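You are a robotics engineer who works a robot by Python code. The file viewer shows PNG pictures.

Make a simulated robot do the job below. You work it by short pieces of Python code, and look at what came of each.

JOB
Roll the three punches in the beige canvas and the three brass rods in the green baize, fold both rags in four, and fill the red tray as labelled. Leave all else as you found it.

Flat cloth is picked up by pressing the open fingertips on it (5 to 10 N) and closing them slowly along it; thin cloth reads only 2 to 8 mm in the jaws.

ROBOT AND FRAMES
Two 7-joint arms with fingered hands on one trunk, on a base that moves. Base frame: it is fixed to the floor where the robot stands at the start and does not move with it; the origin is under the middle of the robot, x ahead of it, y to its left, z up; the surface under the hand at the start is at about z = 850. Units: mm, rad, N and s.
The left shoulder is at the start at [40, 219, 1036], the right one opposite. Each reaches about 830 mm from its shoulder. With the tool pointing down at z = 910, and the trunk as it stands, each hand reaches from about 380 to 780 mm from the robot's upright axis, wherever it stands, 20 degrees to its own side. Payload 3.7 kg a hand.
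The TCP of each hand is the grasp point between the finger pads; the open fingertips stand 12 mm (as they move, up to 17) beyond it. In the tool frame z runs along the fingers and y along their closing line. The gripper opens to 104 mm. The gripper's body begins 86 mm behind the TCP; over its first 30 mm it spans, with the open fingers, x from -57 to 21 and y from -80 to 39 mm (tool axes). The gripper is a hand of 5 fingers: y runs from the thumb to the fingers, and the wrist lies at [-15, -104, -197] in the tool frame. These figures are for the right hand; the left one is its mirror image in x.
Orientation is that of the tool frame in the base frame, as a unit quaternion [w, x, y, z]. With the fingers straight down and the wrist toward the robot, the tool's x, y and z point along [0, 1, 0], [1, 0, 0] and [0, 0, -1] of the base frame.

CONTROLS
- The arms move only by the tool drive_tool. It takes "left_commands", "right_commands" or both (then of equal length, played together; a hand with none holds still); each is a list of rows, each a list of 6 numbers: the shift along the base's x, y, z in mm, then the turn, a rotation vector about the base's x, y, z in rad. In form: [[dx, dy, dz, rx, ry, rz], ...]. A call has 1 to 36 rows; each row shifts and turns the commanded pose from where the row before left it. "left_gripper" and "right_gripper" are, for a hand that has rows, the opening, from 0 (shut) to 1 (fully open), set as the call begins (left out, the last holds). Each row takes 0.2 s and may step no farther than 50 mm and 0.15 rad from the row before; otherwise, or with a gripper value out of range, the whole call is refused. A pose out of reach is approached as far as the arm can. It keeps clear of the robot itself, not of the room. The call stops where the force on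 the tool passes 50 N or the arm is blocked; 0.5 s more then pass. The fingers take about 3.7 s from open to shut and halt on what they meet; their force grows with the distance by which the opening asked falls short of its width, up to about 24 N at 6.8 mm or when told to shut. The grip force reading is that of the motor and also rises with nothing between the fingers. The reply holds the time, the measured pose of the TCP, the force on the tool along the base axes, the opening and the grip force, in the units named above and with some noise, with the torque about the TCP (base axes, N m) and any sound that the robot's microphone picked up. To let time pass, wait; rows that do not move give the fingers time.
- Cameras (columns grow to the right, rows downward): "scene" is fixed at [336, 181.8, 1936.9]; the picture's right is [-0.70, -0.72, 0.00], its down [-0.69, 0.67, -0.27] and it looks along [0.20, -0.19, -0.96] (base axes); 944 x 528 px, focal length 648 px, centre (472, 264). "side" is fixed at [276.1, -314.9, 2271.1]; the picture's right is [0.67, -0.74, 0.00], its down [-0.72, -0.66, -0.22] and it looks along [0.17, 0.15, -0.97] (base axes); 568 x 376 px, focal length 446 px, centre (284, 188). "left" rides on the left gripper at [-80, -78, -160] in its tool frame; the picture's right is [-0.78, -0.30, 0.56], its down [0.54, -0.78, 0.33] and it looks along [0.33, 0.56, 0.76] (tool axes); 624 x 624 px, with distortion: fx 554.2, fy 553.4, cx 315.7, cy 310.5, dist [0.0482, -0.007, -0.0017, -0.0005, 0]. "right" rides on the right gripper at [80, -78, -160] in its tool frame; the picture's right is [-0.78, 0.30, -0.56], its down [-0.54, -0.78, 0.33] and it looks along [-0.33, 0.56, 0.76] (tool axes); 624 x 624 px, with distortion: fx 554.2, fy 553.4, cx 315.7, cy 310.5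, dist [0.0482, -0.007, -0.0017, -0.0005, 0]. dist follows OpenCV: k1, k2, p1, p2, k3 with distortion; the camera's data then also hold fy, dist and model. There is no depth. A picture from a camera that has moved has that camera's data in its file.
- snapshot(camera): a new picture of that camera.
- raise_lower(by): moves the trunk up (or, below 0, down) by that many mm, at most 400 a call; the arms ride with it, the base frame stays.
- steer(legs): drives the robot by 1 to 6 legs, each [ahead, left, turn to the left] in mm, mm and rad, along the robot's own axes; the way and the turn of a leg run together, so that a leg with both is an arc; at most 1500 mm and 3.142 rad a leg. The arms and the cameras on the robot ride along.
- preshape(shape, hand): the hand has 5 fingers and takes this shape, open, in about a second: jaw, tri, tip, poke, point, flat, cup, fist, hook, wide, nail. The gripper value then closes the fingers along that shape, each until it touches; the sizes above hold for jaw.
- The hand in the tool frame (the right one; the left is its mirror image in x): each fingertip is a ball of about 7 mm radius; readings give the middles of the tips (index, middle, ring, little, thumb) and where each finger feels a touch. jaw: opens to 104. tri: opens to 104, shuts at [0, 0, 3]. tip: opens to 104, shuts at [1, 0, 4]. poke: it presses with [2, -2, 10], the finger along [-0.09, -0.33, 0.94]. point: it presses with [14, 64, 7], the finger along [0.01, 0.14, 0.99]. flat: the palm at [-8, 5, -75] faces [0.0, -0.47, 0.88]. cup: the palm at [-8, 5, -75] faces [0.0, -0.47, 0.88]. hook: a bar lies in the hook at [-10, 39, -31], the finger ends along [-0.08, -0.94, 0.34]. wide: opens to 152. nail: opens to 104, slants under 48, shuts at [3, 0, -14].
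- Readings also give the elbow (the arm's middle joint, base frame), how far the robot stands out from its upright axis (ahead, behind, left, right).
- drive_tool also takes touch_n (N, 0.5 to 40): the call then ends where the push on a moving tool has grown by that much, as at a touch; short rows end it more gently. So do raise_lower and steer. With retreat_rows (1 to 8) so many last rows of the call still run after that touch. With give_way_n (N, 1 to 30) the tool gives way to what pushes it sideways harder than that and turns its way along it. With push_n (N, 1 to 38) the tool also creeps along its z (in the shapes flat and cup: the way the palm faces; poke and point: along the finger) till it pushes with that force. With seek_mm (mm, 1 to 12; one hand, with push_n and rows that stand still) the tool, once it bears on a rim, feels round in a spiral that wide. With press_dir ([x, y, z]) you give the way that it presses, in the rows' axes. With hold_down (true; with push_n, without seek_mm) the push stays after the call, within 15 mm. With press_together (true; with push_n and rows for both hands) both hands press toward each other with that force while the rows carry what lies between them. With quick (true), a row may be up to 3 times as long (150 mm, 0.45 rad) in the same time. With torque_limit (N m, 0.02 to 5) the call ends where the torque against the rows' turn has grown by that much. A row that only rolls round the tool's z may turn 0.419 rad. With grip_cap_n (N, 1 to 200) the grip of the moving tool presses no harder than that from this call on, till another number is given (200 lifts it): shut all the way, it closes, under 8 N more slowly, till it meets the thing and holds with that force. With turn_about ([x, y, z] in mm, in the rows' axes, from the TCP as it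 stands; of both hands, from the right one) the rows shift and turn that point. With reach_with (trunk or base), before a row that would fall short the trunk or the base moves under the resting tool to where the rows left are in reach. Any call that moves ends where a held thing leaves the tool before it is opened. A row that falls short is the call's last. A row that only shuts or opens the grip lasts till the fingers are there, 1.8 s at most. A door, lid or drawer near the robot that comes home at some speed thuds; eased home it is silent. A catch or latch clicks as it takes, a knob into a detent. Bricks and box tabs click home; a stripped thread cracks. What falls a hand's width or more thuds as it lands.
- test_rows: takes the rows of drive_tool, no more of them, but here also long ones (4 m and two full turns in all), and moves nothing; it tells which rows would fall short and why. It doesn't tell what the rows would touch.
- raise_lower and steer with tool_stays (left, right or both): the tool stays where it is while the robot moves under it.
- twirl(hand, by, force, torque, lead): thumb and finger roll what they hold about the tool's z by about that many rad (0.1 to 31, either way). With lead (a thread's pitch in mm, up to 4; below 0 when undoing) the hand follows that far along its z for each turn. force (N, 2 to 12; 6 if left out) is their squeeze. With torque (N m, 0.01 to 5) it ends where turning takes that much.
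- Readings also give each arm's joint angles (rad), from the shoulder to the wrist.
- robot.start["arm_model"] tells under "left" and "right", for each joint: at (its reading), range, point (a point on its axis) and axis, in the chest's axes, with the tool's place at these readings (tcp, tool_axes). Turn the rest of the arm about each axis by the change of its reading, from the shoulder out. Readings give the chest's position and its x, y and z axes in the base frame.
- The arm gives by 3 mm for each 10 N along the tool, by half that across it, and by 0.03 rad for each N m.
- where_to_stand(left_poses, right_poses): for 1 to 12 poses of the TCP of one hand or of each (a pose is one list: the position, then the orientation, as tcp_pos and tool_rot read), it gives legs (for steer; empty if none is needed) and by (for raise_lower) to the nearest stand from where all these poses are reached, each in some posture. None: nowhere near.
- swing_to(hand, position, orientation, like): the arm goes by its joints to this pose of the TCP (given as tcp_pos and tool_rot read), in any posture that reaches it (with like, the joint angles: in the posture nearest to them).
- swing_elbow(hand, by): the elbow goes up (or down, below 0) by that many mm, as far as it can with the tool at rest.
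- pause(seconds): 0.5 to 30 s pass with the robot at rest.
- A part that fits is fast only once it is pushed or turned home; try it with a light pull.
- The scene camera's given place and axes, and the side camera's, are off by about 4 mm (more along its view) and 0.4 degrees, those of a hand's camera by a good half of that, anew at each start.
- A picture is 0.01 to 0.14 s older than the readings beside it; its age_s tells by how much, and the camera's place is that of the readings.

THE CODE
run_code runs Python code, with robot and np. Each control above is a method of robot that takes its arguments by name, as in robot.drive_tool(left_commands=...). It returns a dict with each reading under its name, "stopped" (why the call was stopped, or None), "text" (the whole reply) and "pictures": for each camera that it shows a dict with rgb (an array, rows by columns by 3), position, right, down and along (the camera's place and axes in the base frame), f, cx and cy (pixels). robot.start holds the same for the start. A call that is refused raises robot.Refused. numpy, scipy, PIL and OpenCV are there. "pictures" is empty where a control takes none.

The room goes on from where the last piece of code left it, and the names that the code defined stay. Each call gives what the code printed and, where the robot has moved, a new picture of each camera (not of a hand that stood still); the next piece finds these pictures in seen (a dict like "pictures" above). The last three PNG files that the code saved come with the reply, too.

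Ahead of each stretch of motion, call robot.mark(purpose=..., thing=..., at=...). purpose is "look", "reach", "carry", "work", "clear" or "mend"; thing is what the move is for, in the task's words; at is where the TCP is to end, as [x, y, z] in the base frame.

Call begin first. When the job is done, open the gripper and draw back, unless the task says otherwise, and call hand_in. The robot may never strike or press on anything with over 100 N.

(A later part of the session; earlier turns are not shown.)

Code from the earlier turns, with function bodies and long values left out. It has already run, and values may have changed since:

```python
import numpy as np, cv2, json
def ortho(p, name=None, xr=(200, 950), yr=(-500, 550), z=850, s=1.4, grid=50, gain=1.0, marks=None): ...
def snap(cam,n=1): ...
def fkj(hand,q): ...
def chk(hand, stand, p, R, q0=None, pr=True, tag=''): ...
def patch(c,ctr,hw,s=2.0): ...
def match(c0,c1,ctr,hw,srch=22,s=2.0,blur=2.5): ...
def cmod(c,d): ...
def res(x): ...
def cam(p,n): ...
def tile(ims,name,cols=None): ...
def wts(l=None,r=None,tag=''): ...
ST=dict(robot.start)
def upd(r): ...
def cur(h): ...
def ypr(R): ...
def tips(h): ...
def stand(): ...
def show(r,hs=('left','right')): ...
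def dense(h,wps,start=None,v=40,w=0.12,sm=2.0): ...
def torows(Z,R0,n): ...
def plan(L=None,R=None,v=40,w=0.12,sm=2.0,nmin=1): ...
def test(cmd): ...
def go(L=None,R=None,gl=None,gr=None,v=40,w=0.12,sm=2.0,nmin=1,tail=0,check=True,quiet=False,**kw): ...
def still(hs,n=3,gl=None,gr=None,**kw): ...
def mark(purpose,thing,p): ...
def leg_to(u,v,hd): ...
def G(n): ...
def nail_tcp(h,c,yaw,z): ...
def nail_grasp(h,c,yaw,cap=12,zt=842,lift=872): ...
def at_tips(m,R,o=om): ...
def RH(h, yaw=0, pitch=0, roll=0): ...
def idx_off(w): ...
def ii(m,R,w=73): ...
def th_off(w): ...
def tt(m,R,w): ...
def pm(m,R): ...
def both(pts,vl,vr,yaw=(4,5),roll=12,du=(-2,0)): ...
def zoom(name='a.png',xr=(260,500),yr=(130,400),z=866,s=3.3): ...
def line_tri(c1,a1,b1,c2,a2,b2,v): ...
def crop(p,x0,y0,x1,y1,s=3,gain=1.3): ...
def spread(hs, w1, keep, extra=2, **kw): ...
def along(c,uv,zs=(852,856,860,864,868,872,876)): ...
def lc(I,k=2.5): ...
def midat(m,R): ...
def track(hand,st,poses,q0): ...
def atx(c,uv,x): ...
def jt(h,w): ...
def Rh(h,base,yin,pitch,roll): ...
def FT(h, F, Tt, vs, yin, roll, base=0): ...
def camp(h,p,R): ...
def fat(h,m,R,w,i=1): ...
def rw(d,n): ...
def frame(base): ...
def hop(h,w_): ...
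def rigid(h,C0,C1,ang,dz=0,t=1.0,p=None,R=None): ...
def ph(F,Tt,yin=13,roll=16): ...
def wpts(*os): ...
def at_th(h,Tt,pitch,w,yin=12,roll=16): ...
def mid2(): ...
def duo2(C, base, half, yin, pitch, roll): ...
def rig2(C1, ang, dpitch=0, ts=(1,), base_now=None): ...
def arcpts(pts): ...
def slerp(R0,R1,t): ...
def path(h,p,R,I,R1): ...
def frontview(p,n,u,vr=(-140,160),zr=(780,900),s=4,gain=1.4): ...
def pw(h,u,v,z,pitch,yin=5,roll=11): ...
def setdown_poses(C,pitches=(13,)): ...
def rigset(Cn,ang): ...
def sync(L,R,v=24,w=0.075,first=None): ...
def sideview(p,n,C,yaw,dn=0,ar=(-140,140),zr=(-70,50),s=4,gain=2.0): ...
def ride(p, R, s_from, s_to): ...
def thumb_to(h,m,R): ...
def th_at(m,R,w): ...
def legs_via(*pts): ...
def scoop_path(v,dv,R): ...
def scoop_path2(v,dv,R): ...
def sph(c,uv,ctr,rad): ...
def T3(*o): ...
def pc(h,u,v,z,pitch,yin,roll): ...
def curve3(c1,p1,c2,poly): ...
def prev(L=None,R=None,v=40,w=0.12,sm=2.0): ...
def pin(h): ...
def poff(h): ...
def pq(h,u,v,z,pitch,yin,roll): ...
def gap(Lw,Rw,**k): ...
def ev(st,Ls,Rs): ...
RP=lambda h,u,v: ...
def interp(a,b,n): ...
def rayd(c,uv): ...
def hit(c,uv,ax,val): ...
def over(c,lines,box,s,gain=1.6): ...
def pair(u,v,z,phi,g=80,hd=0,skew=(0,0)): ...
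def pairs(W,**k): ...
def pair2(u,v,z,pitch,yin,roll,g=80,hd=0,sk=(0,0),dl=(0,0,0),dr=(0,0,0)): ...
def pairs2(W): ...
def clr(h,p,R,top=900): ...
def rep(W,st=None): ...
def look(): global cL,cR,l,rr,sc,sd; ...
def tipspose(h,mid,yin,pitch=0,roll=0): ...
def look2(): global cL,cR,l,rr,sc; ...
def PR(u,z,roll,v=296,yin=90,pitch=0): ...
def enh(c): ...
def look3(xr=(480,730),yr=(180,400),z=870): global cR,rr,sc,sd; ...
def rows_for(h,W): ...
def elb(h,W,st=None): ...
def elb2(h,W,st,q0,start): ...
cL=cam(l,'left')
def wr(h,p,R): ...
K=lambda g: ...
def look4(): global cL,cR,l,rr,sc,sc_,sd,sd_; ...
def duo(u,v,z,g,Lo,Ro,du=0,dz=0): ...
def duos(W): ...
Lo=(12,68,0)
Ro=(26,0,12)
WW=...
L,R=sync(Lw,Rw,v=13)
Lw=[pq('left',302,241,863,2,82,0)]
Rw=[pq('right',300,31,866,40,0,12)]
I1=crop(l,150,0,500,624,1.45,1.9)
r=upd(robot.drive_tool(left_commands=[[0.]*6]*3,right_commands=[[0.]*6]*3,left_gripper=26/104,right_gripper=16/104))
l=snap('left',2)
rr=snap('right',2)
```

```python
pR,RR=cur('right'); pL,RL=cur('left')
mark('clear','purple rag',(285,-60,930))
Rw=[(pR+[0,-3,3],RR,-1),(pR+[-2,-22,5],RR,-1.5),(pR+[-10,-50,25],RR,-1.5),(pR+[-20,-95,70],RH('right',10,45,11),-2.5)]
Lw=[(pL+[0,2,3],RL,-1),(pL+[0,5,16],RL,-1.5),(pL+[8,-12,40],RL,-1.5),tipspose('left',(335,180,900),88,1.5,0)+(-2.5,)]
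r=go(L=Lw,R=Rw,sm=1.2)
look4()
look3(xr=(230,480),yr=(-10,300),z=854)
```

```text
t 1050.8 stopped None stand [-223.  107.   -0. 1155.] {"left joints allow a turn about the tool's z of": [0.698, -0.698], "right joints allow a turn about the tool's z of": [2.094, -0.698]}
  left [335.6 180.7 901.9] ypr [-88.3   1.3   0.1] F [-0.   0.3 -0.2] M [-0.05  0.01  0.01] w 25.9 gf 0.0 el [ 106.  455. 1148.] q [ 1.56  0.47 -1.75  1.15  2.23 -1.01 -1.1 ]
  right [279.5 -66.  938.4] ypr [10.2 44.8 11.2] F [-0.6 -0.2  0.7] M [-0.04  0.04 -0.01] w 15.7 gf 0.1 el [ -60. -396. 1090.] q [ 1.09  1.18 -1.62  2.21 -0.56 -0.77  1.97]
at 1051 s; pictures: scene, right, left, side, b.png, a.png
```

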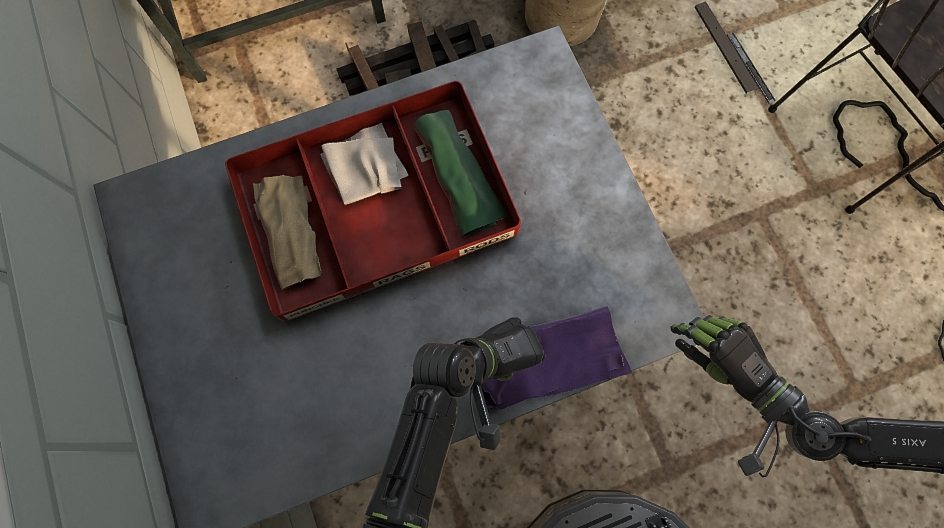

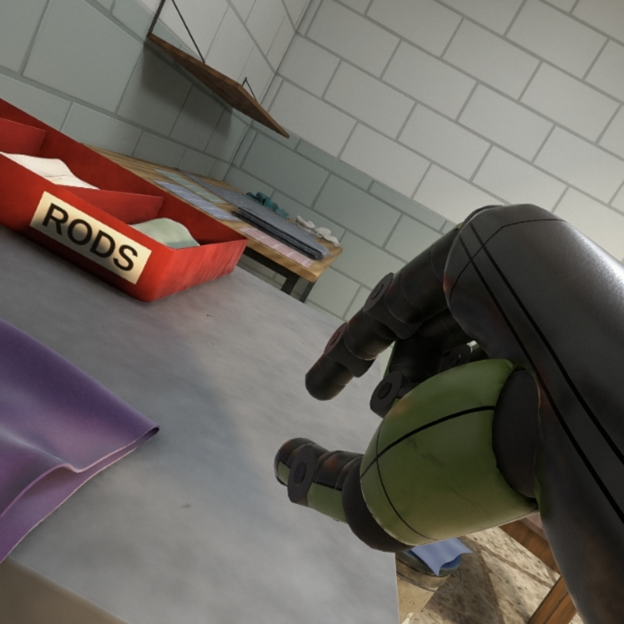

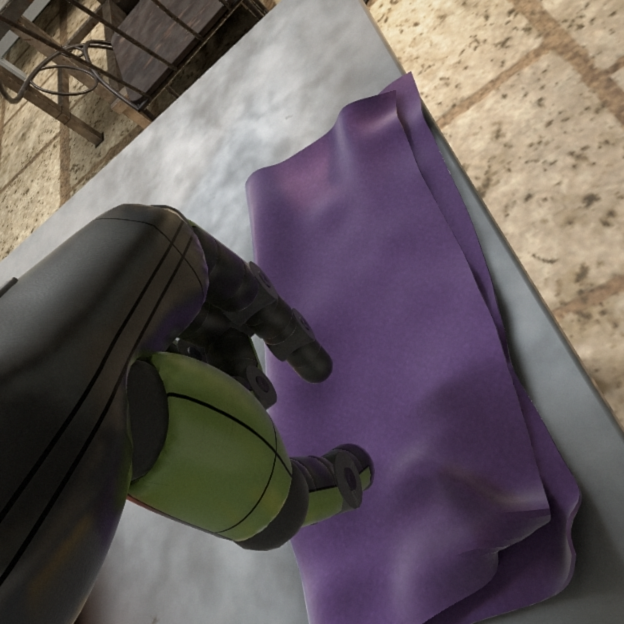

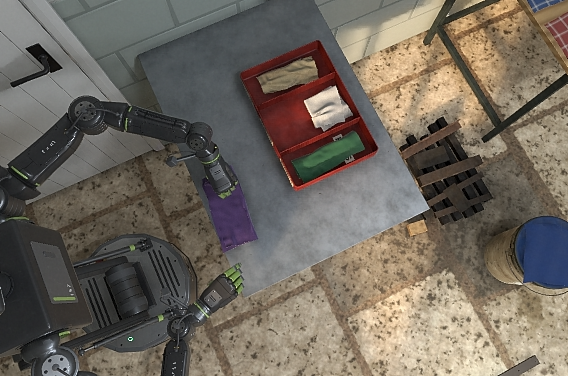

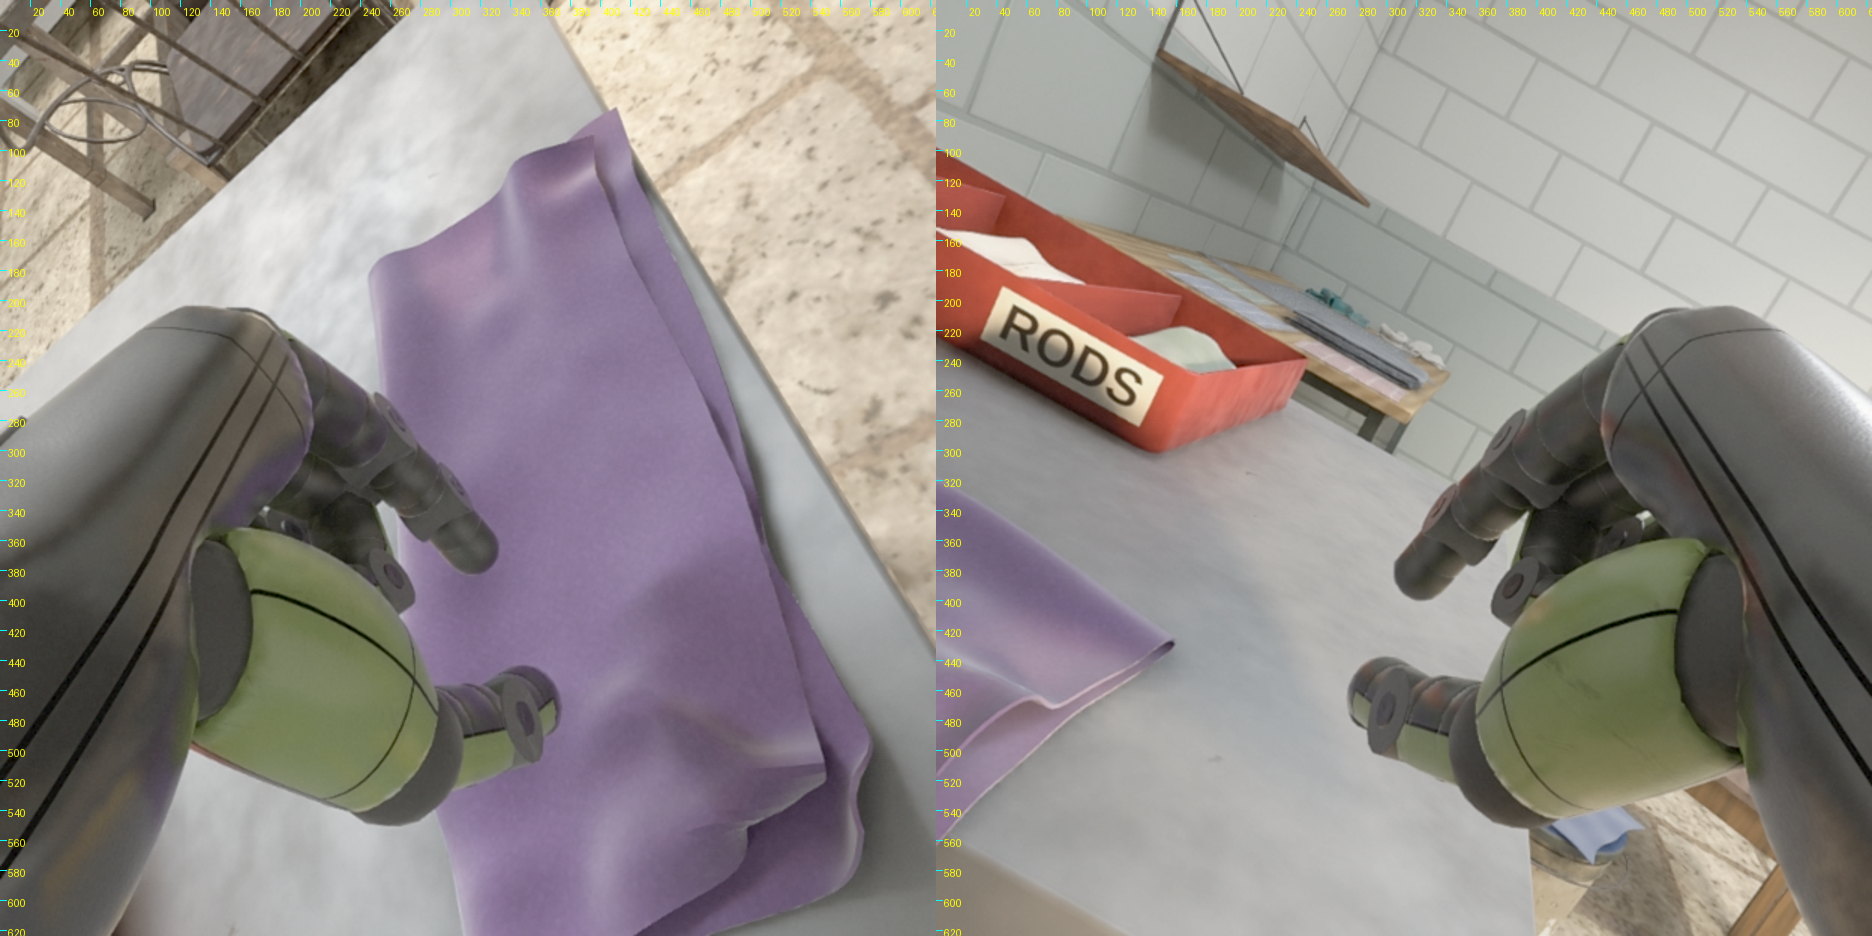

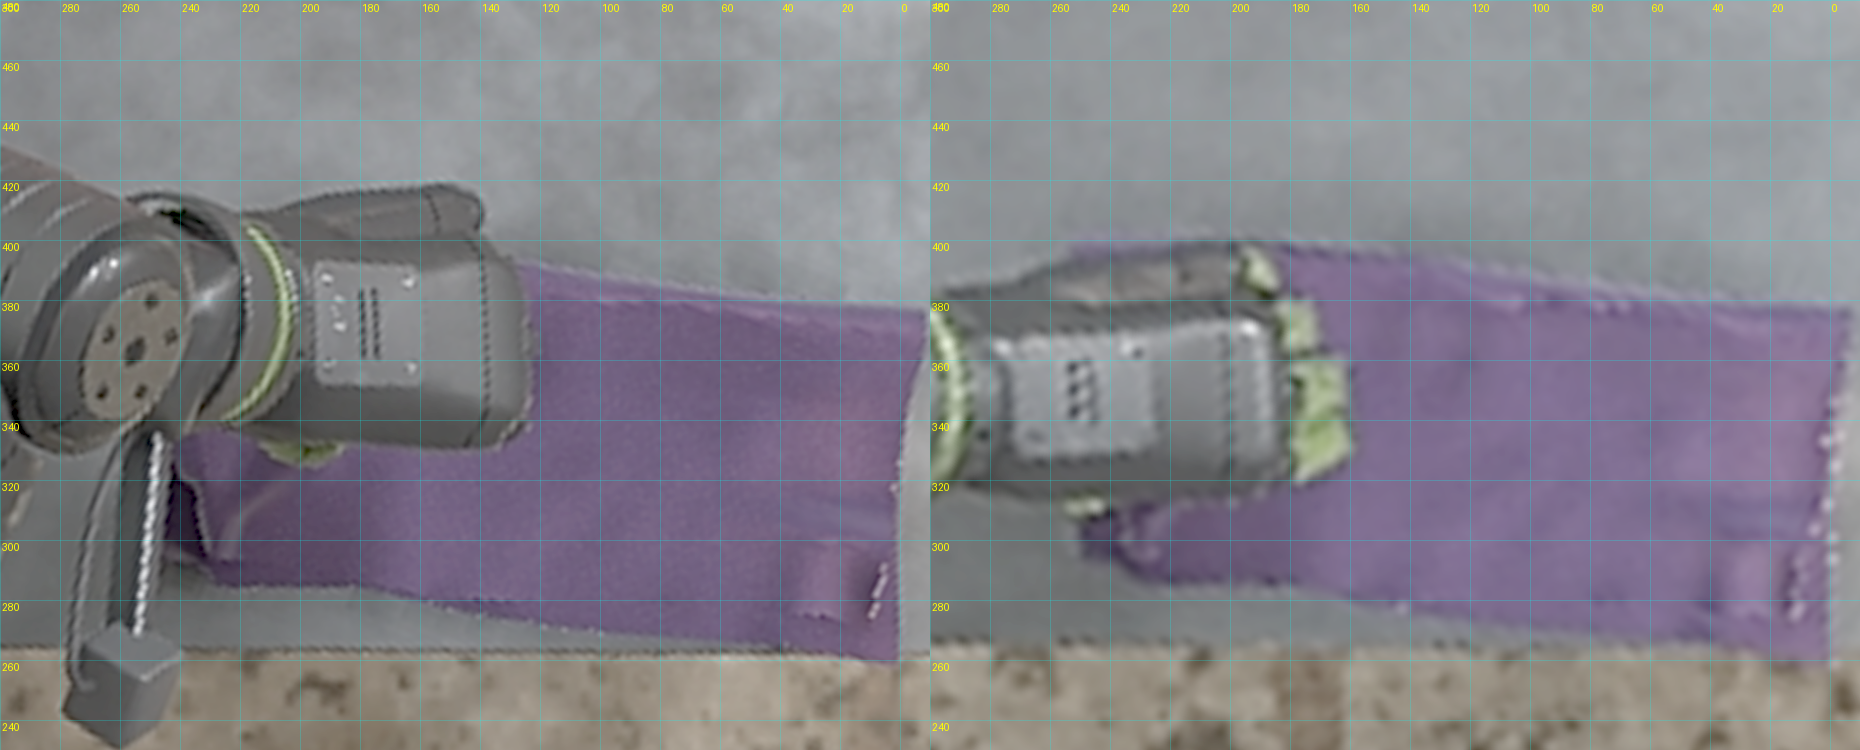

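```python
ortho(cL,'c.png',xr=(240,430),yr=(-20,280),z=856,s=5,grid=10,gain=1.9)
```

```text
at 1051 s; pictures: c.png
```

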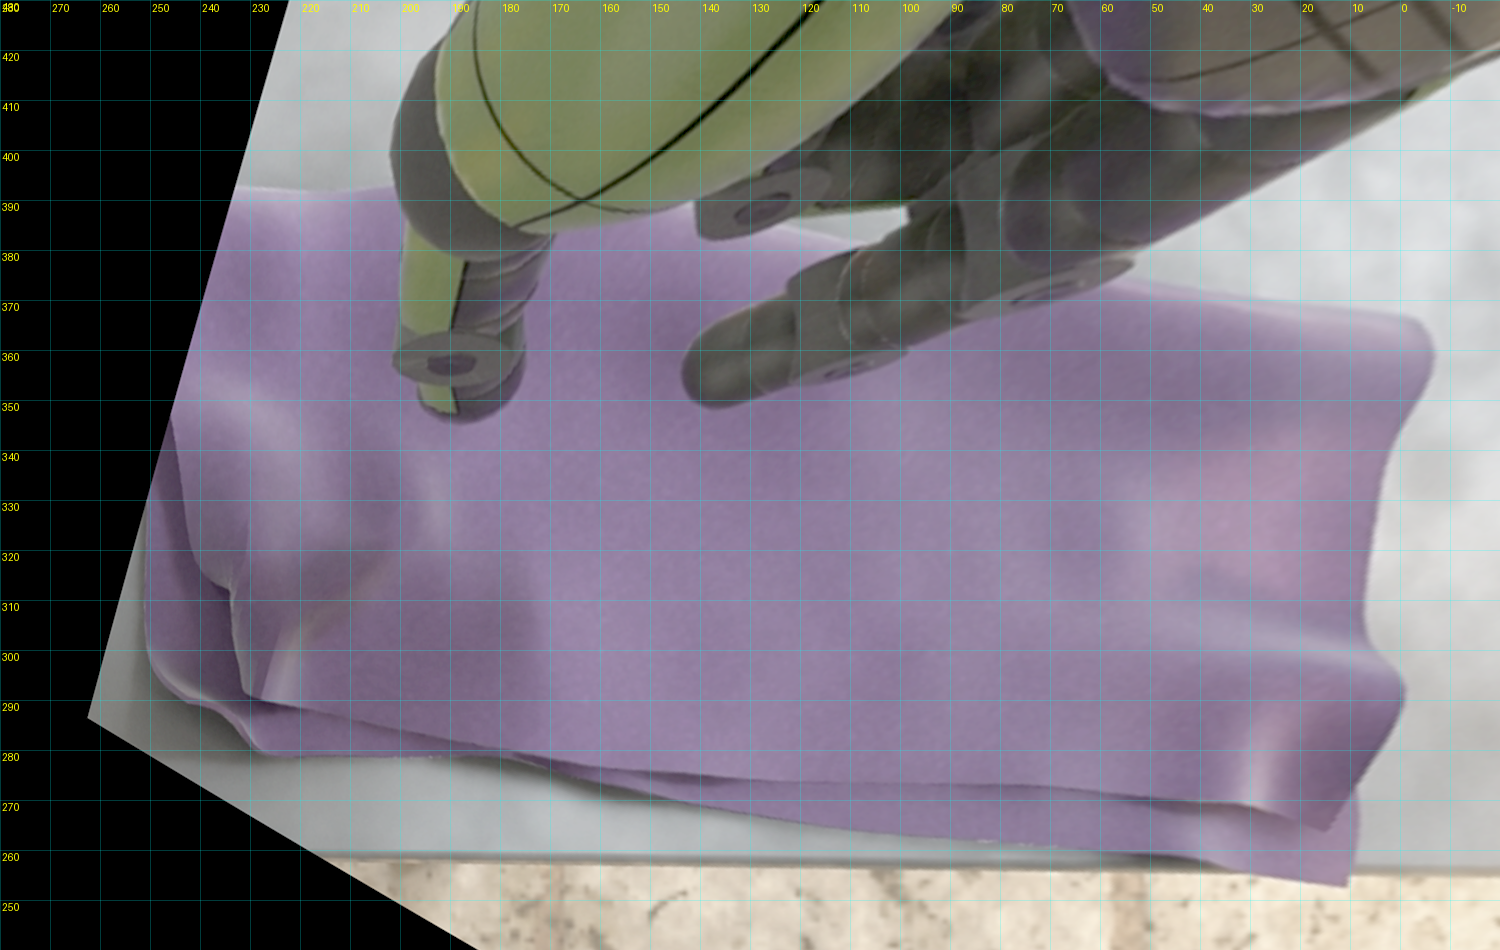

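```python
Lw=[tipspose('left',(320,235,935),70,15,4),tipspose('left',(270,300,945),42,35,8),tipspose('left',(225,310,935),24,50,10)]
Rw=[tipspose('right',(290,-45,940),25,35,10),tipspose('right',(315,30,930),58,15,6),tipspose('right',(333,125,885),84,1,3)]
L,R=sync(Lw,Rw,v=40,w=0.12)
prev(L,R)
turn=[(360,127,76),(385,131,55),(392,135,30),(385,138,10),(369,140,0)]
Wt=[tipspose('right',(333,125,860),84,1,3)]+[tipspose('right',(u,v,860),y,1,3) for u,v,y in turn]
print(robot.test_rows(right_commands=rows_for('right',Rw+Wt))['text'].split('\n')[0])
print(robot.test_rows(left_commands=rows_for('left',Lw))['text'].split('\n')[0])
print([int(np.linalg.norm(camp('right',*w)-camp('left',*Lw[-1]))) for w in Wt], np.round(camp('left',*Lw[-1])))
```

```text
left err 0.0 margin 0.31 elbows [[105, 455, 1101], [53, 519, 1059], [-43, 583, 1029], [-132, 619, 1042], [-154, 633, 1076]]
Traceback (most recent call last):
  File "code415", line 4, in <module>
    prev(L,R)
    ~~~~^^^^^
  File "code291", line 11, in prev
    if h=='left' and (((E[:,0]<130)&(E[:,1]>630)).any() or (E[:,1]>685).any()): raise RuntimeError('left elbow too near the wall/door')
                                                                                ^^^^^^^^^^^^^^^^^^^^^^^^^^^^^^^^^^^^^^^^^^^^^^^^^^^^^^^
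RuntimeError: left elbow too near the wall/door
at 1051 s; pictures: none, as the robot has not moved
```

```python
Lw=[tipspose('left',(325,225,935),70,15,4),tipspose('left',(295,270,950),46,30,6),tipspose('left',(265,290,950),32,42,6)]
L,R=sync(Lw,Rw,v=40,w=0.12)
prev(L,R)
turn=[(360,127,76),(385,131,55),(392,135,30),(385,138,10),(369,140,0)]
Wt=[tipspose('right',(333,125,860),84,1,3)]+[tipspose('right',(u,v,860),y,1,3) for u,v,y in turn]
print(robot.test_rows(right_commands=rows_for('right',Rw+Wt))['text'].split('\n')[0])
print(robot.test_rows(left_commands=rows_for('left',Lw))['text'].split('\n')[0])
print([int(np.linalg.norm(camp('right',*w)-camp('left',*Lw[-1]))) for w in Wt], np.round(camp('left',*Lw[-1])), np.round(camp('right',*Wt[-1])), np.round(wr('left',*Lw[-1])))
```

```text
left err 0.0 margin 0.39 elbows [[105, 455, 1101], [58, 512, 1059], [-12, 566, 1033], [-79, 603, 1038], [-128, 607, 1018]]
right err 0.0 margin 0.18 elbows [[-66, -397, 1073], [-56, -396, 1087], [30, -344, 1203], [96, -259, 1204], [130, -174, 1139]]
cam dist [351, 363, 388, 391, 385, 378, 356, 333, 323] tcp dist [255, 259, 269, 265, 253, 243, 221, 199, 190]
every row is in reach
every row is in reach
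[322, 320, 294, 263, 245, 232] [  86.  328. 1024.] [ 288.  211. 1025.] [ 107.  431. 1026.]
at 1051 s; pictures: scene, side
```

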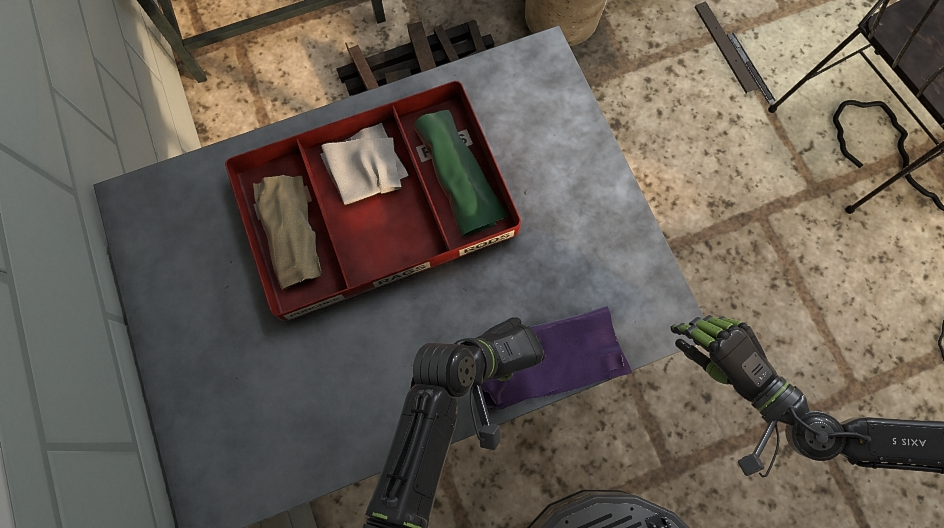

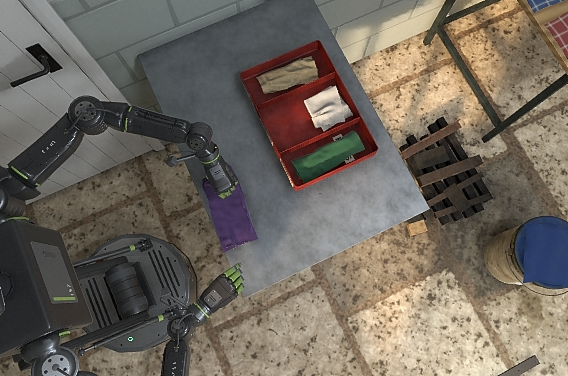

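```python
mark('reach','purple rag',(333,125,860))
r=go(L=L,R=R,gl=54/104,gr=96/104)
print(tips('right')[[0,4]], ST['right_fingertips'])
rr=snap('right',2); cR=cam(rr,'right')
ortho(cR,'c.png',xr=(240,430),yr=(-20,280),z=856,s=5,grid=10,gain=1.9,marks=tips('right')[[0,4]])
```

```text
t 1055.0 stopped None stand [-223.  107.   -0. 1157.] {"left joints allow a turn about the tool's z of": [0.0, -0.698], "right joints allow a turn about the tool's z of": [0.524, -0.524]}
  left [263.6 290.9 951.4] ypr [-32.   41.9  -5.9] F [-0.5 -0.7 -1.4] M [-0.07 -0.2   0.19] w 52.1 gf 0.0 el [ -78.  626. 1147.] q [ 1.56  1.28 -2.04  2.13  2.2   0.32 -0.75]
  right [332.7 124.6 887.2] ypr [83.9  1.2  2.8] F [-0.6 -0.1  0.6] M [-0.03 -0.1  -0.06] w 91.7 gf 0.0 el [ 127. -137. 1215.] q [ 1.8   0.13 -2.38  1.06 -0.15  0.74  1.86]
[[338.0819472  179.83657614 884.67075723]
 [326.41945709  69.14839156 883.55177673]] [[0.3, 55.4, 3.7], [-8.8, -4.3, -47.7], [-24.4, -6.6, -56.4], [-35.6, -7.5, -62.1], [0.2, -55.9, 2.5]]
at 1055 s; pictures: scene, right, left, side, c.png
```

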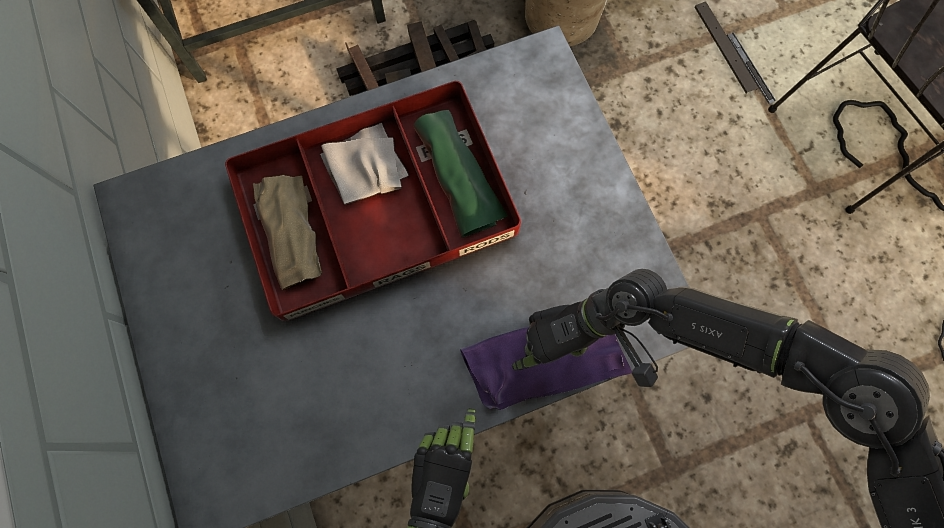

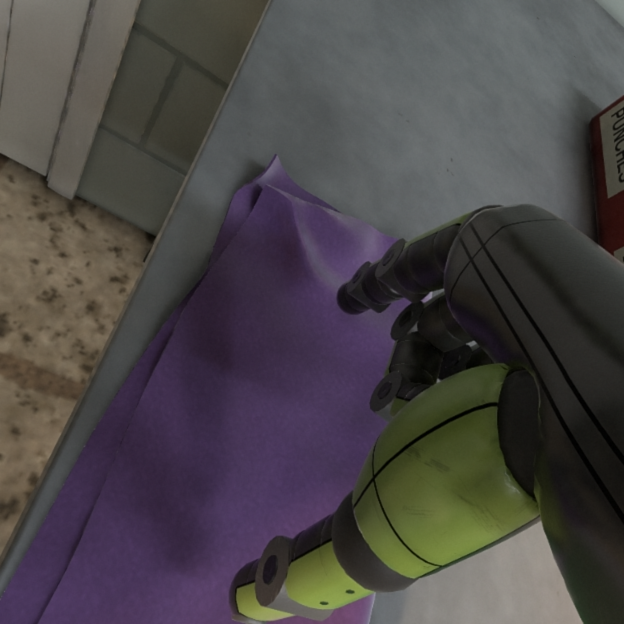

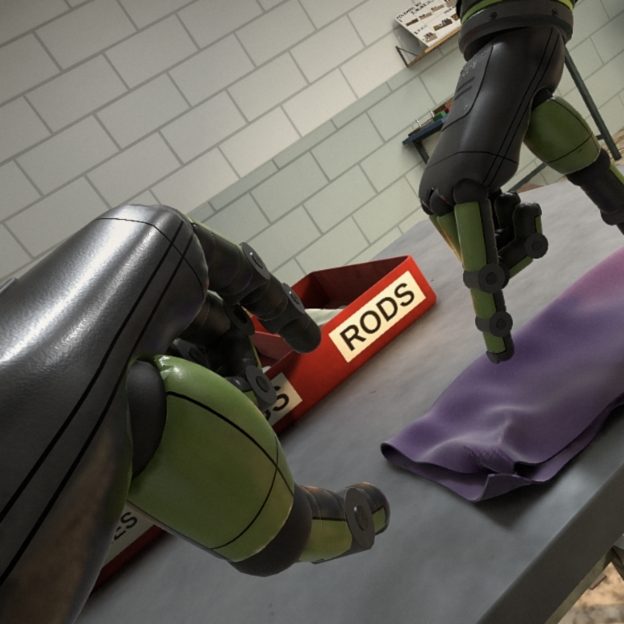

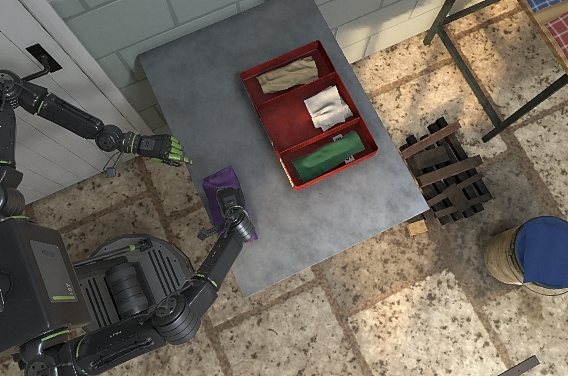

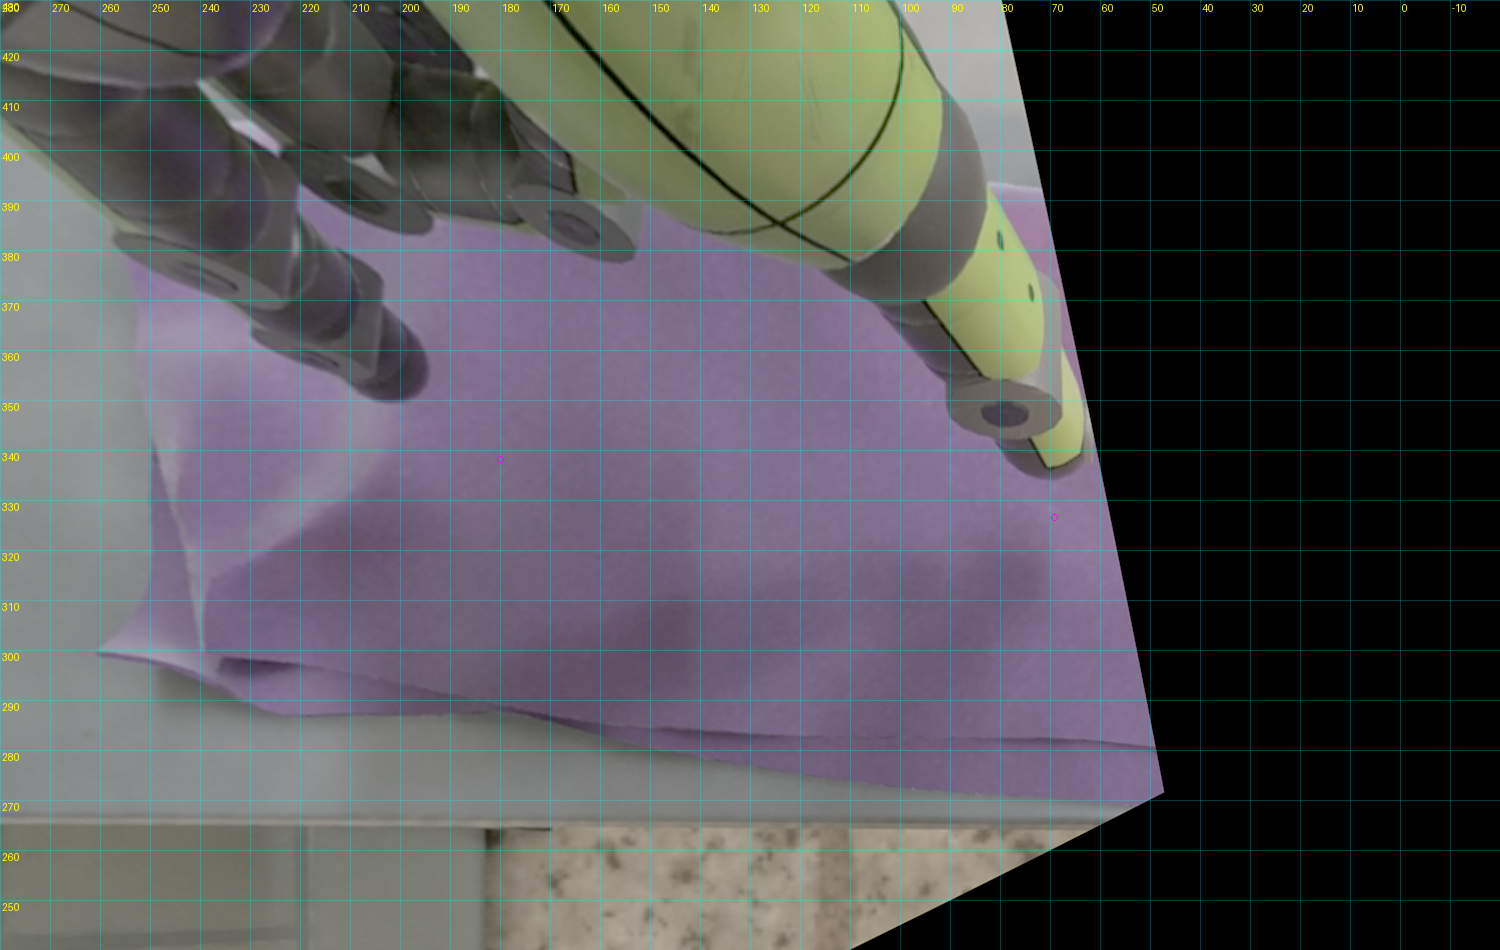

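```python
r=go(R=[tipspose('right',(334,125,866),84,-0.3,3)],v=10,quiet=True)
r=upd(robot.drive_tool(right_commands=[[0.]*6]*7,push_n=4,press_dir=[0,0,-1])); show(r,('right',))
print(tips('right')[[0,4]])
```

```text
t 1058.0 stopped None stand [-223.  107.   -0. 1157.] {'left_mean force': [-0.73, -0.31, -1.42], 'right_mean force': [-0.41, -0.15, 1.21], "right joints allow a turn about the tool's z of": [0.524, -0.524]}
  right [334.  125.4 860.4] ypr [83.9 -0.2  3.1] F [0.1 0.4 3.4] M [-0.14 -0.07 -0.02] w 91.7 gf 0.0 el [ 132. -135. 1187.] q [ 1.71  0.12 -2.3   1.   -0.3   0.76  1.92]
[[339.33092889 180.51692858 856.52875674]
 [327.74292331  69.82655594 858.1097477 ]]
at 1058 s; pictures: scene, right, side
```

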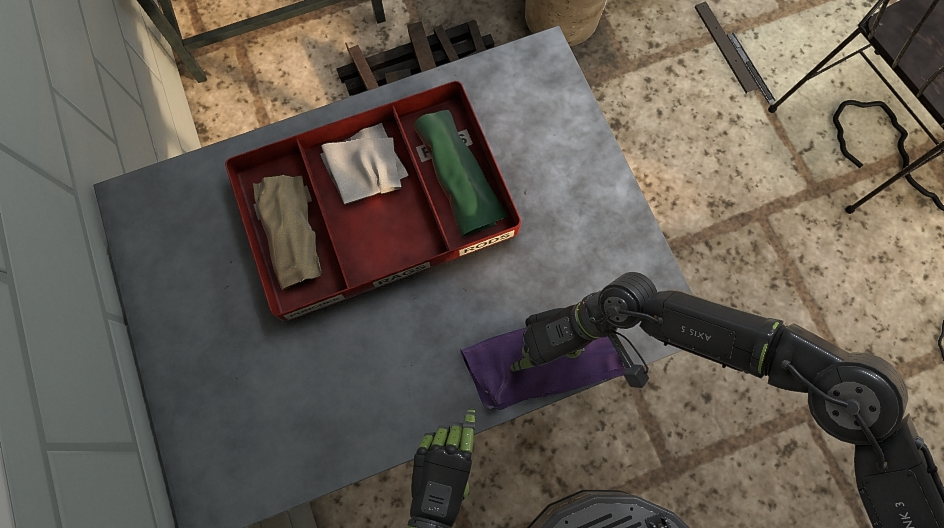

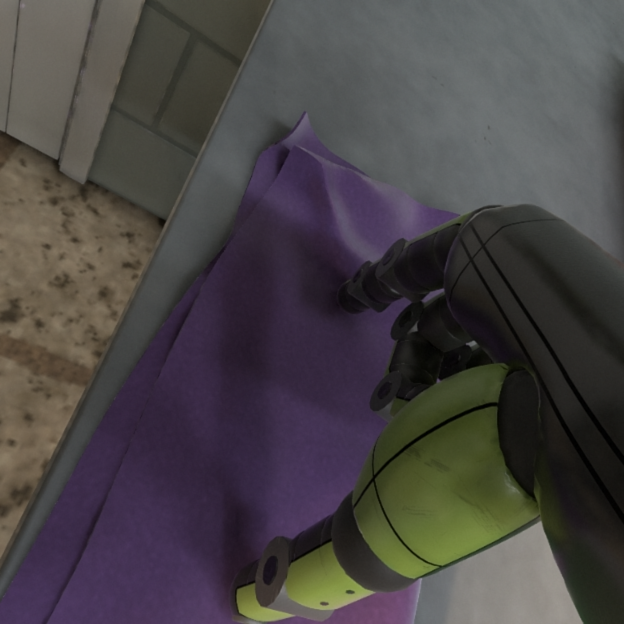

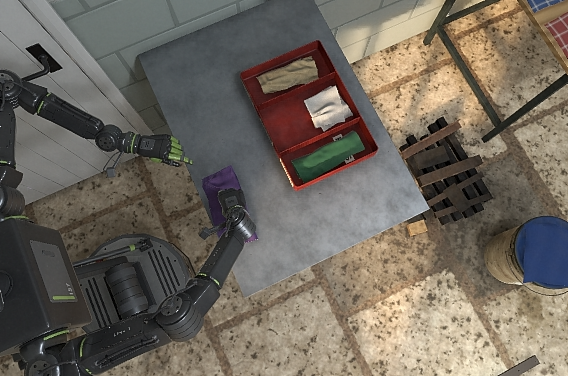

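```python
mark('work','purple rag',(369,140,860))
def pushpath(h,W,push,v=10,w=0.08,sm=1.5):
    cmd=plan(W if h=='left' else None,W if h=='right' else None,v,w,sm,1)
    r=upd(robot.drive_tool(**cmd,push_n=push,press_dir=[0,0,-1])); show(r,(h,)); return r
z=pin('right')[2]+1.1
p,R=cur('right'); z=(p+R@np.array([0,0,2.]))[2]
W=[tipspose('right',(335,125,z),84,-0.6,3)+(-1.5,)]+[tipspose('right',(u,v,z),y,-0.6,3) for u,v,y in [(360,127,77),(383,131,57)]]
r=pushpath('right',W,4.5)
look3(xr=(230,540),yr=(-30,300),z=854)
```

```text
t 1060.5 stopped None stand [-223.  107.   -0. 1157.] {"right joints allow a turn about the tool's z of": [0.175, -0.524]}
  right [384.  130.8 862.1] ypr [57.  -0.5  2.9] F [-1.   0.3  4.7] M [ 0.19 -0.17  0.  ] w 90.3 gf 0.0 el [ 131. -109. 1203.] q [ 1.76  0.03 -2.47  0.98 -0.25  0.49  2.36]
at 1061 s; pictures: scene, right, side, a.png
```

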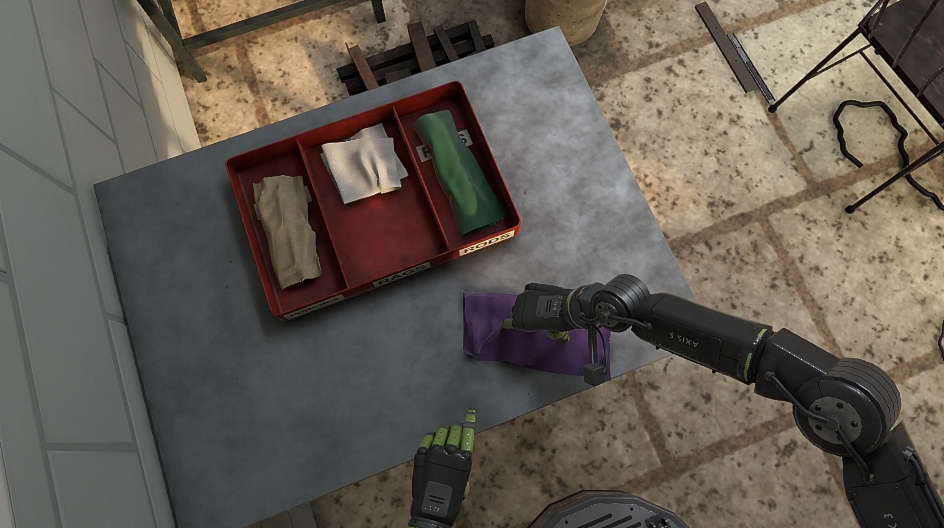

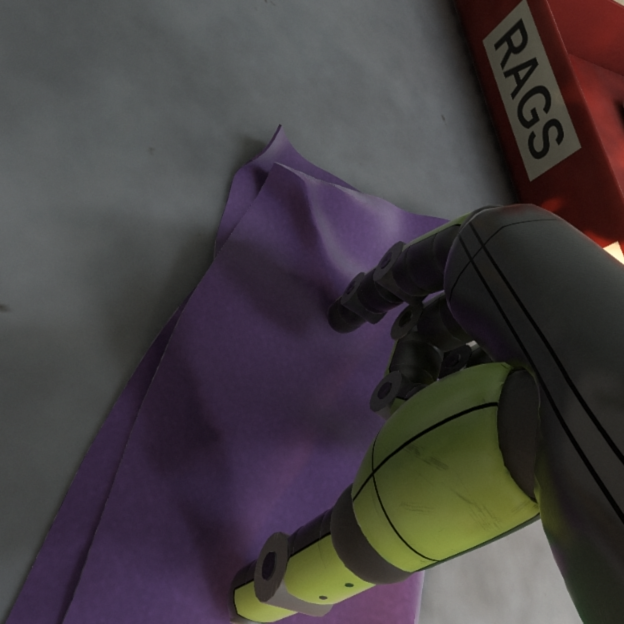

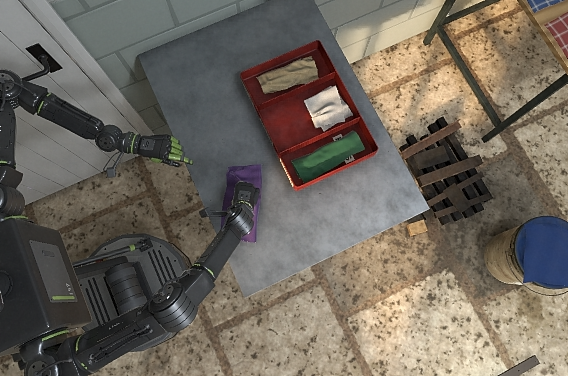

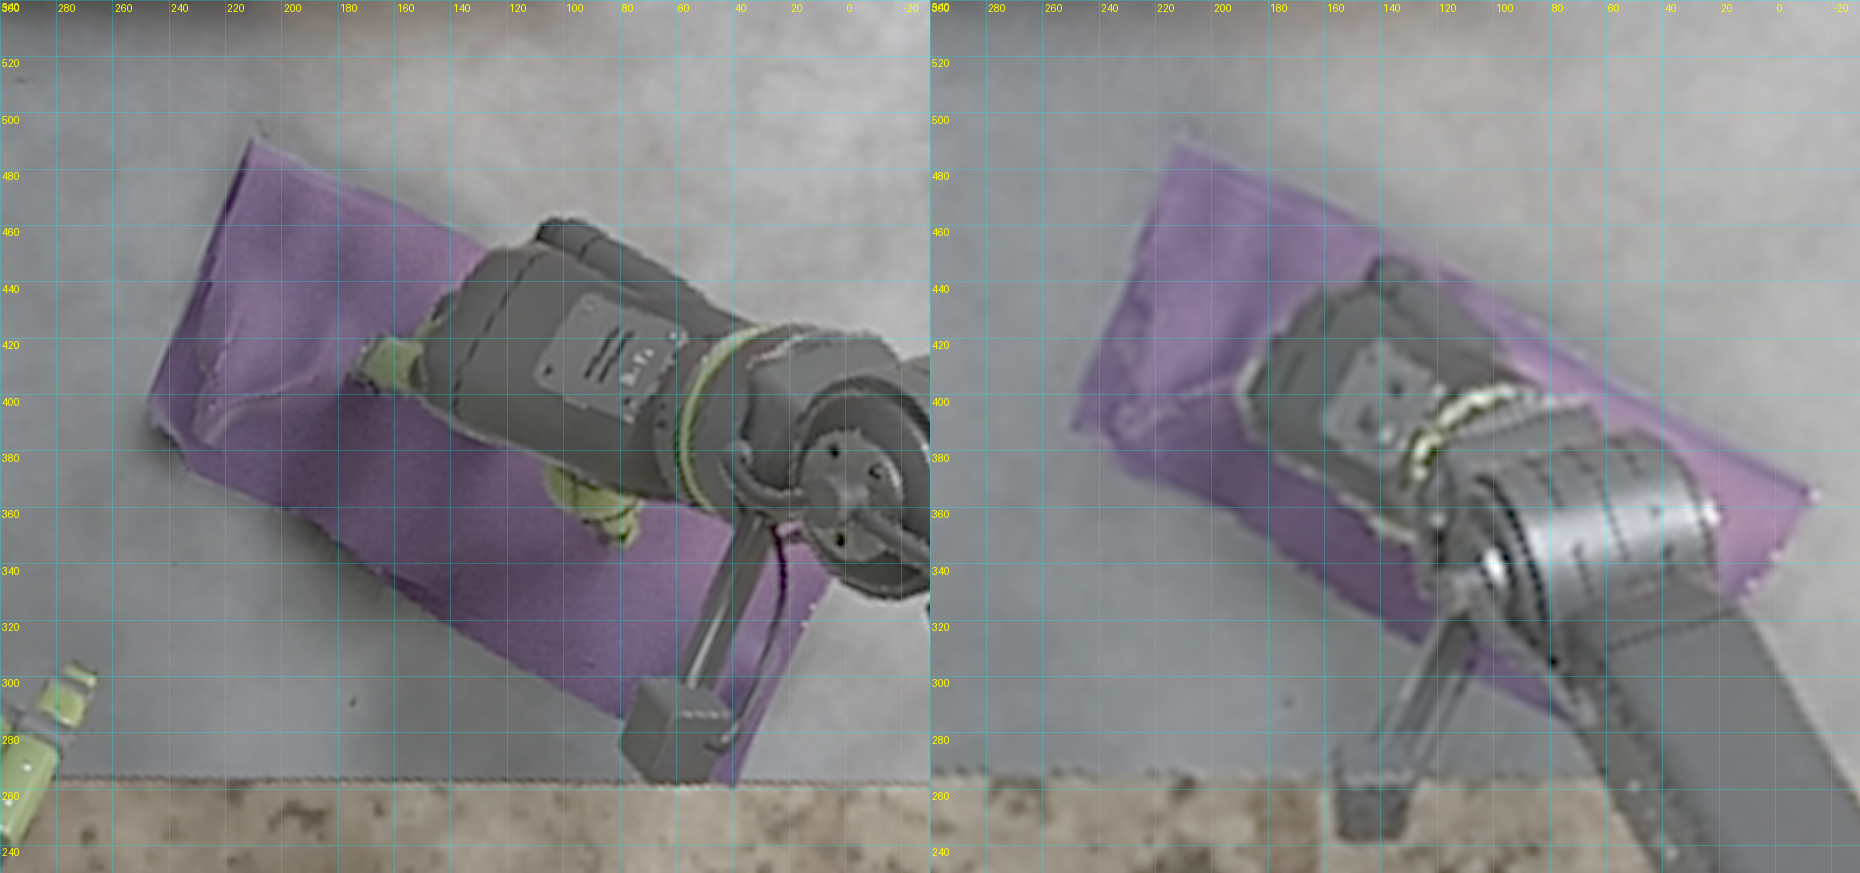

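```python
p,R=cur('right'); z=(p+R@np.array([0,0,2.]))[2]
W=[tipspose('right',(u,v,z),y,-0.1,3) for u,v,y in [(388,132,50),(394,135,30),(392,138,10),(385,140,-2)]]
r=pushpath('right',W,4.5)
look3(xr=(230,540),yr=(-30,300),z=854)
```

```text
t 1062.2 stopped None stand [-223.  107.   -0. 1157.] {'right hand out of reach, approached as far as the arm can': 'row 6 (row 6: joint 3, 7 at its end (1 is at the shoulder); short by 1.0 mm and 0.07 rad)', "right joints allow a turn about the tool's z of": [0.0, -0.698]}
  right [392.7 133.1 862.4] ypr [38.6  0.   3.4] F [-0.8 -0.7  3.6] M [ 0.09 -0.15 -0.01] w 91.3 gf 0.1 el [ 126.  -92. 1225.] q [ 1.84 -0.03 -2.58  1.09 -0.48  0.28  2.96]
at 1062 s; pictures: scene, right, side, a.png
```

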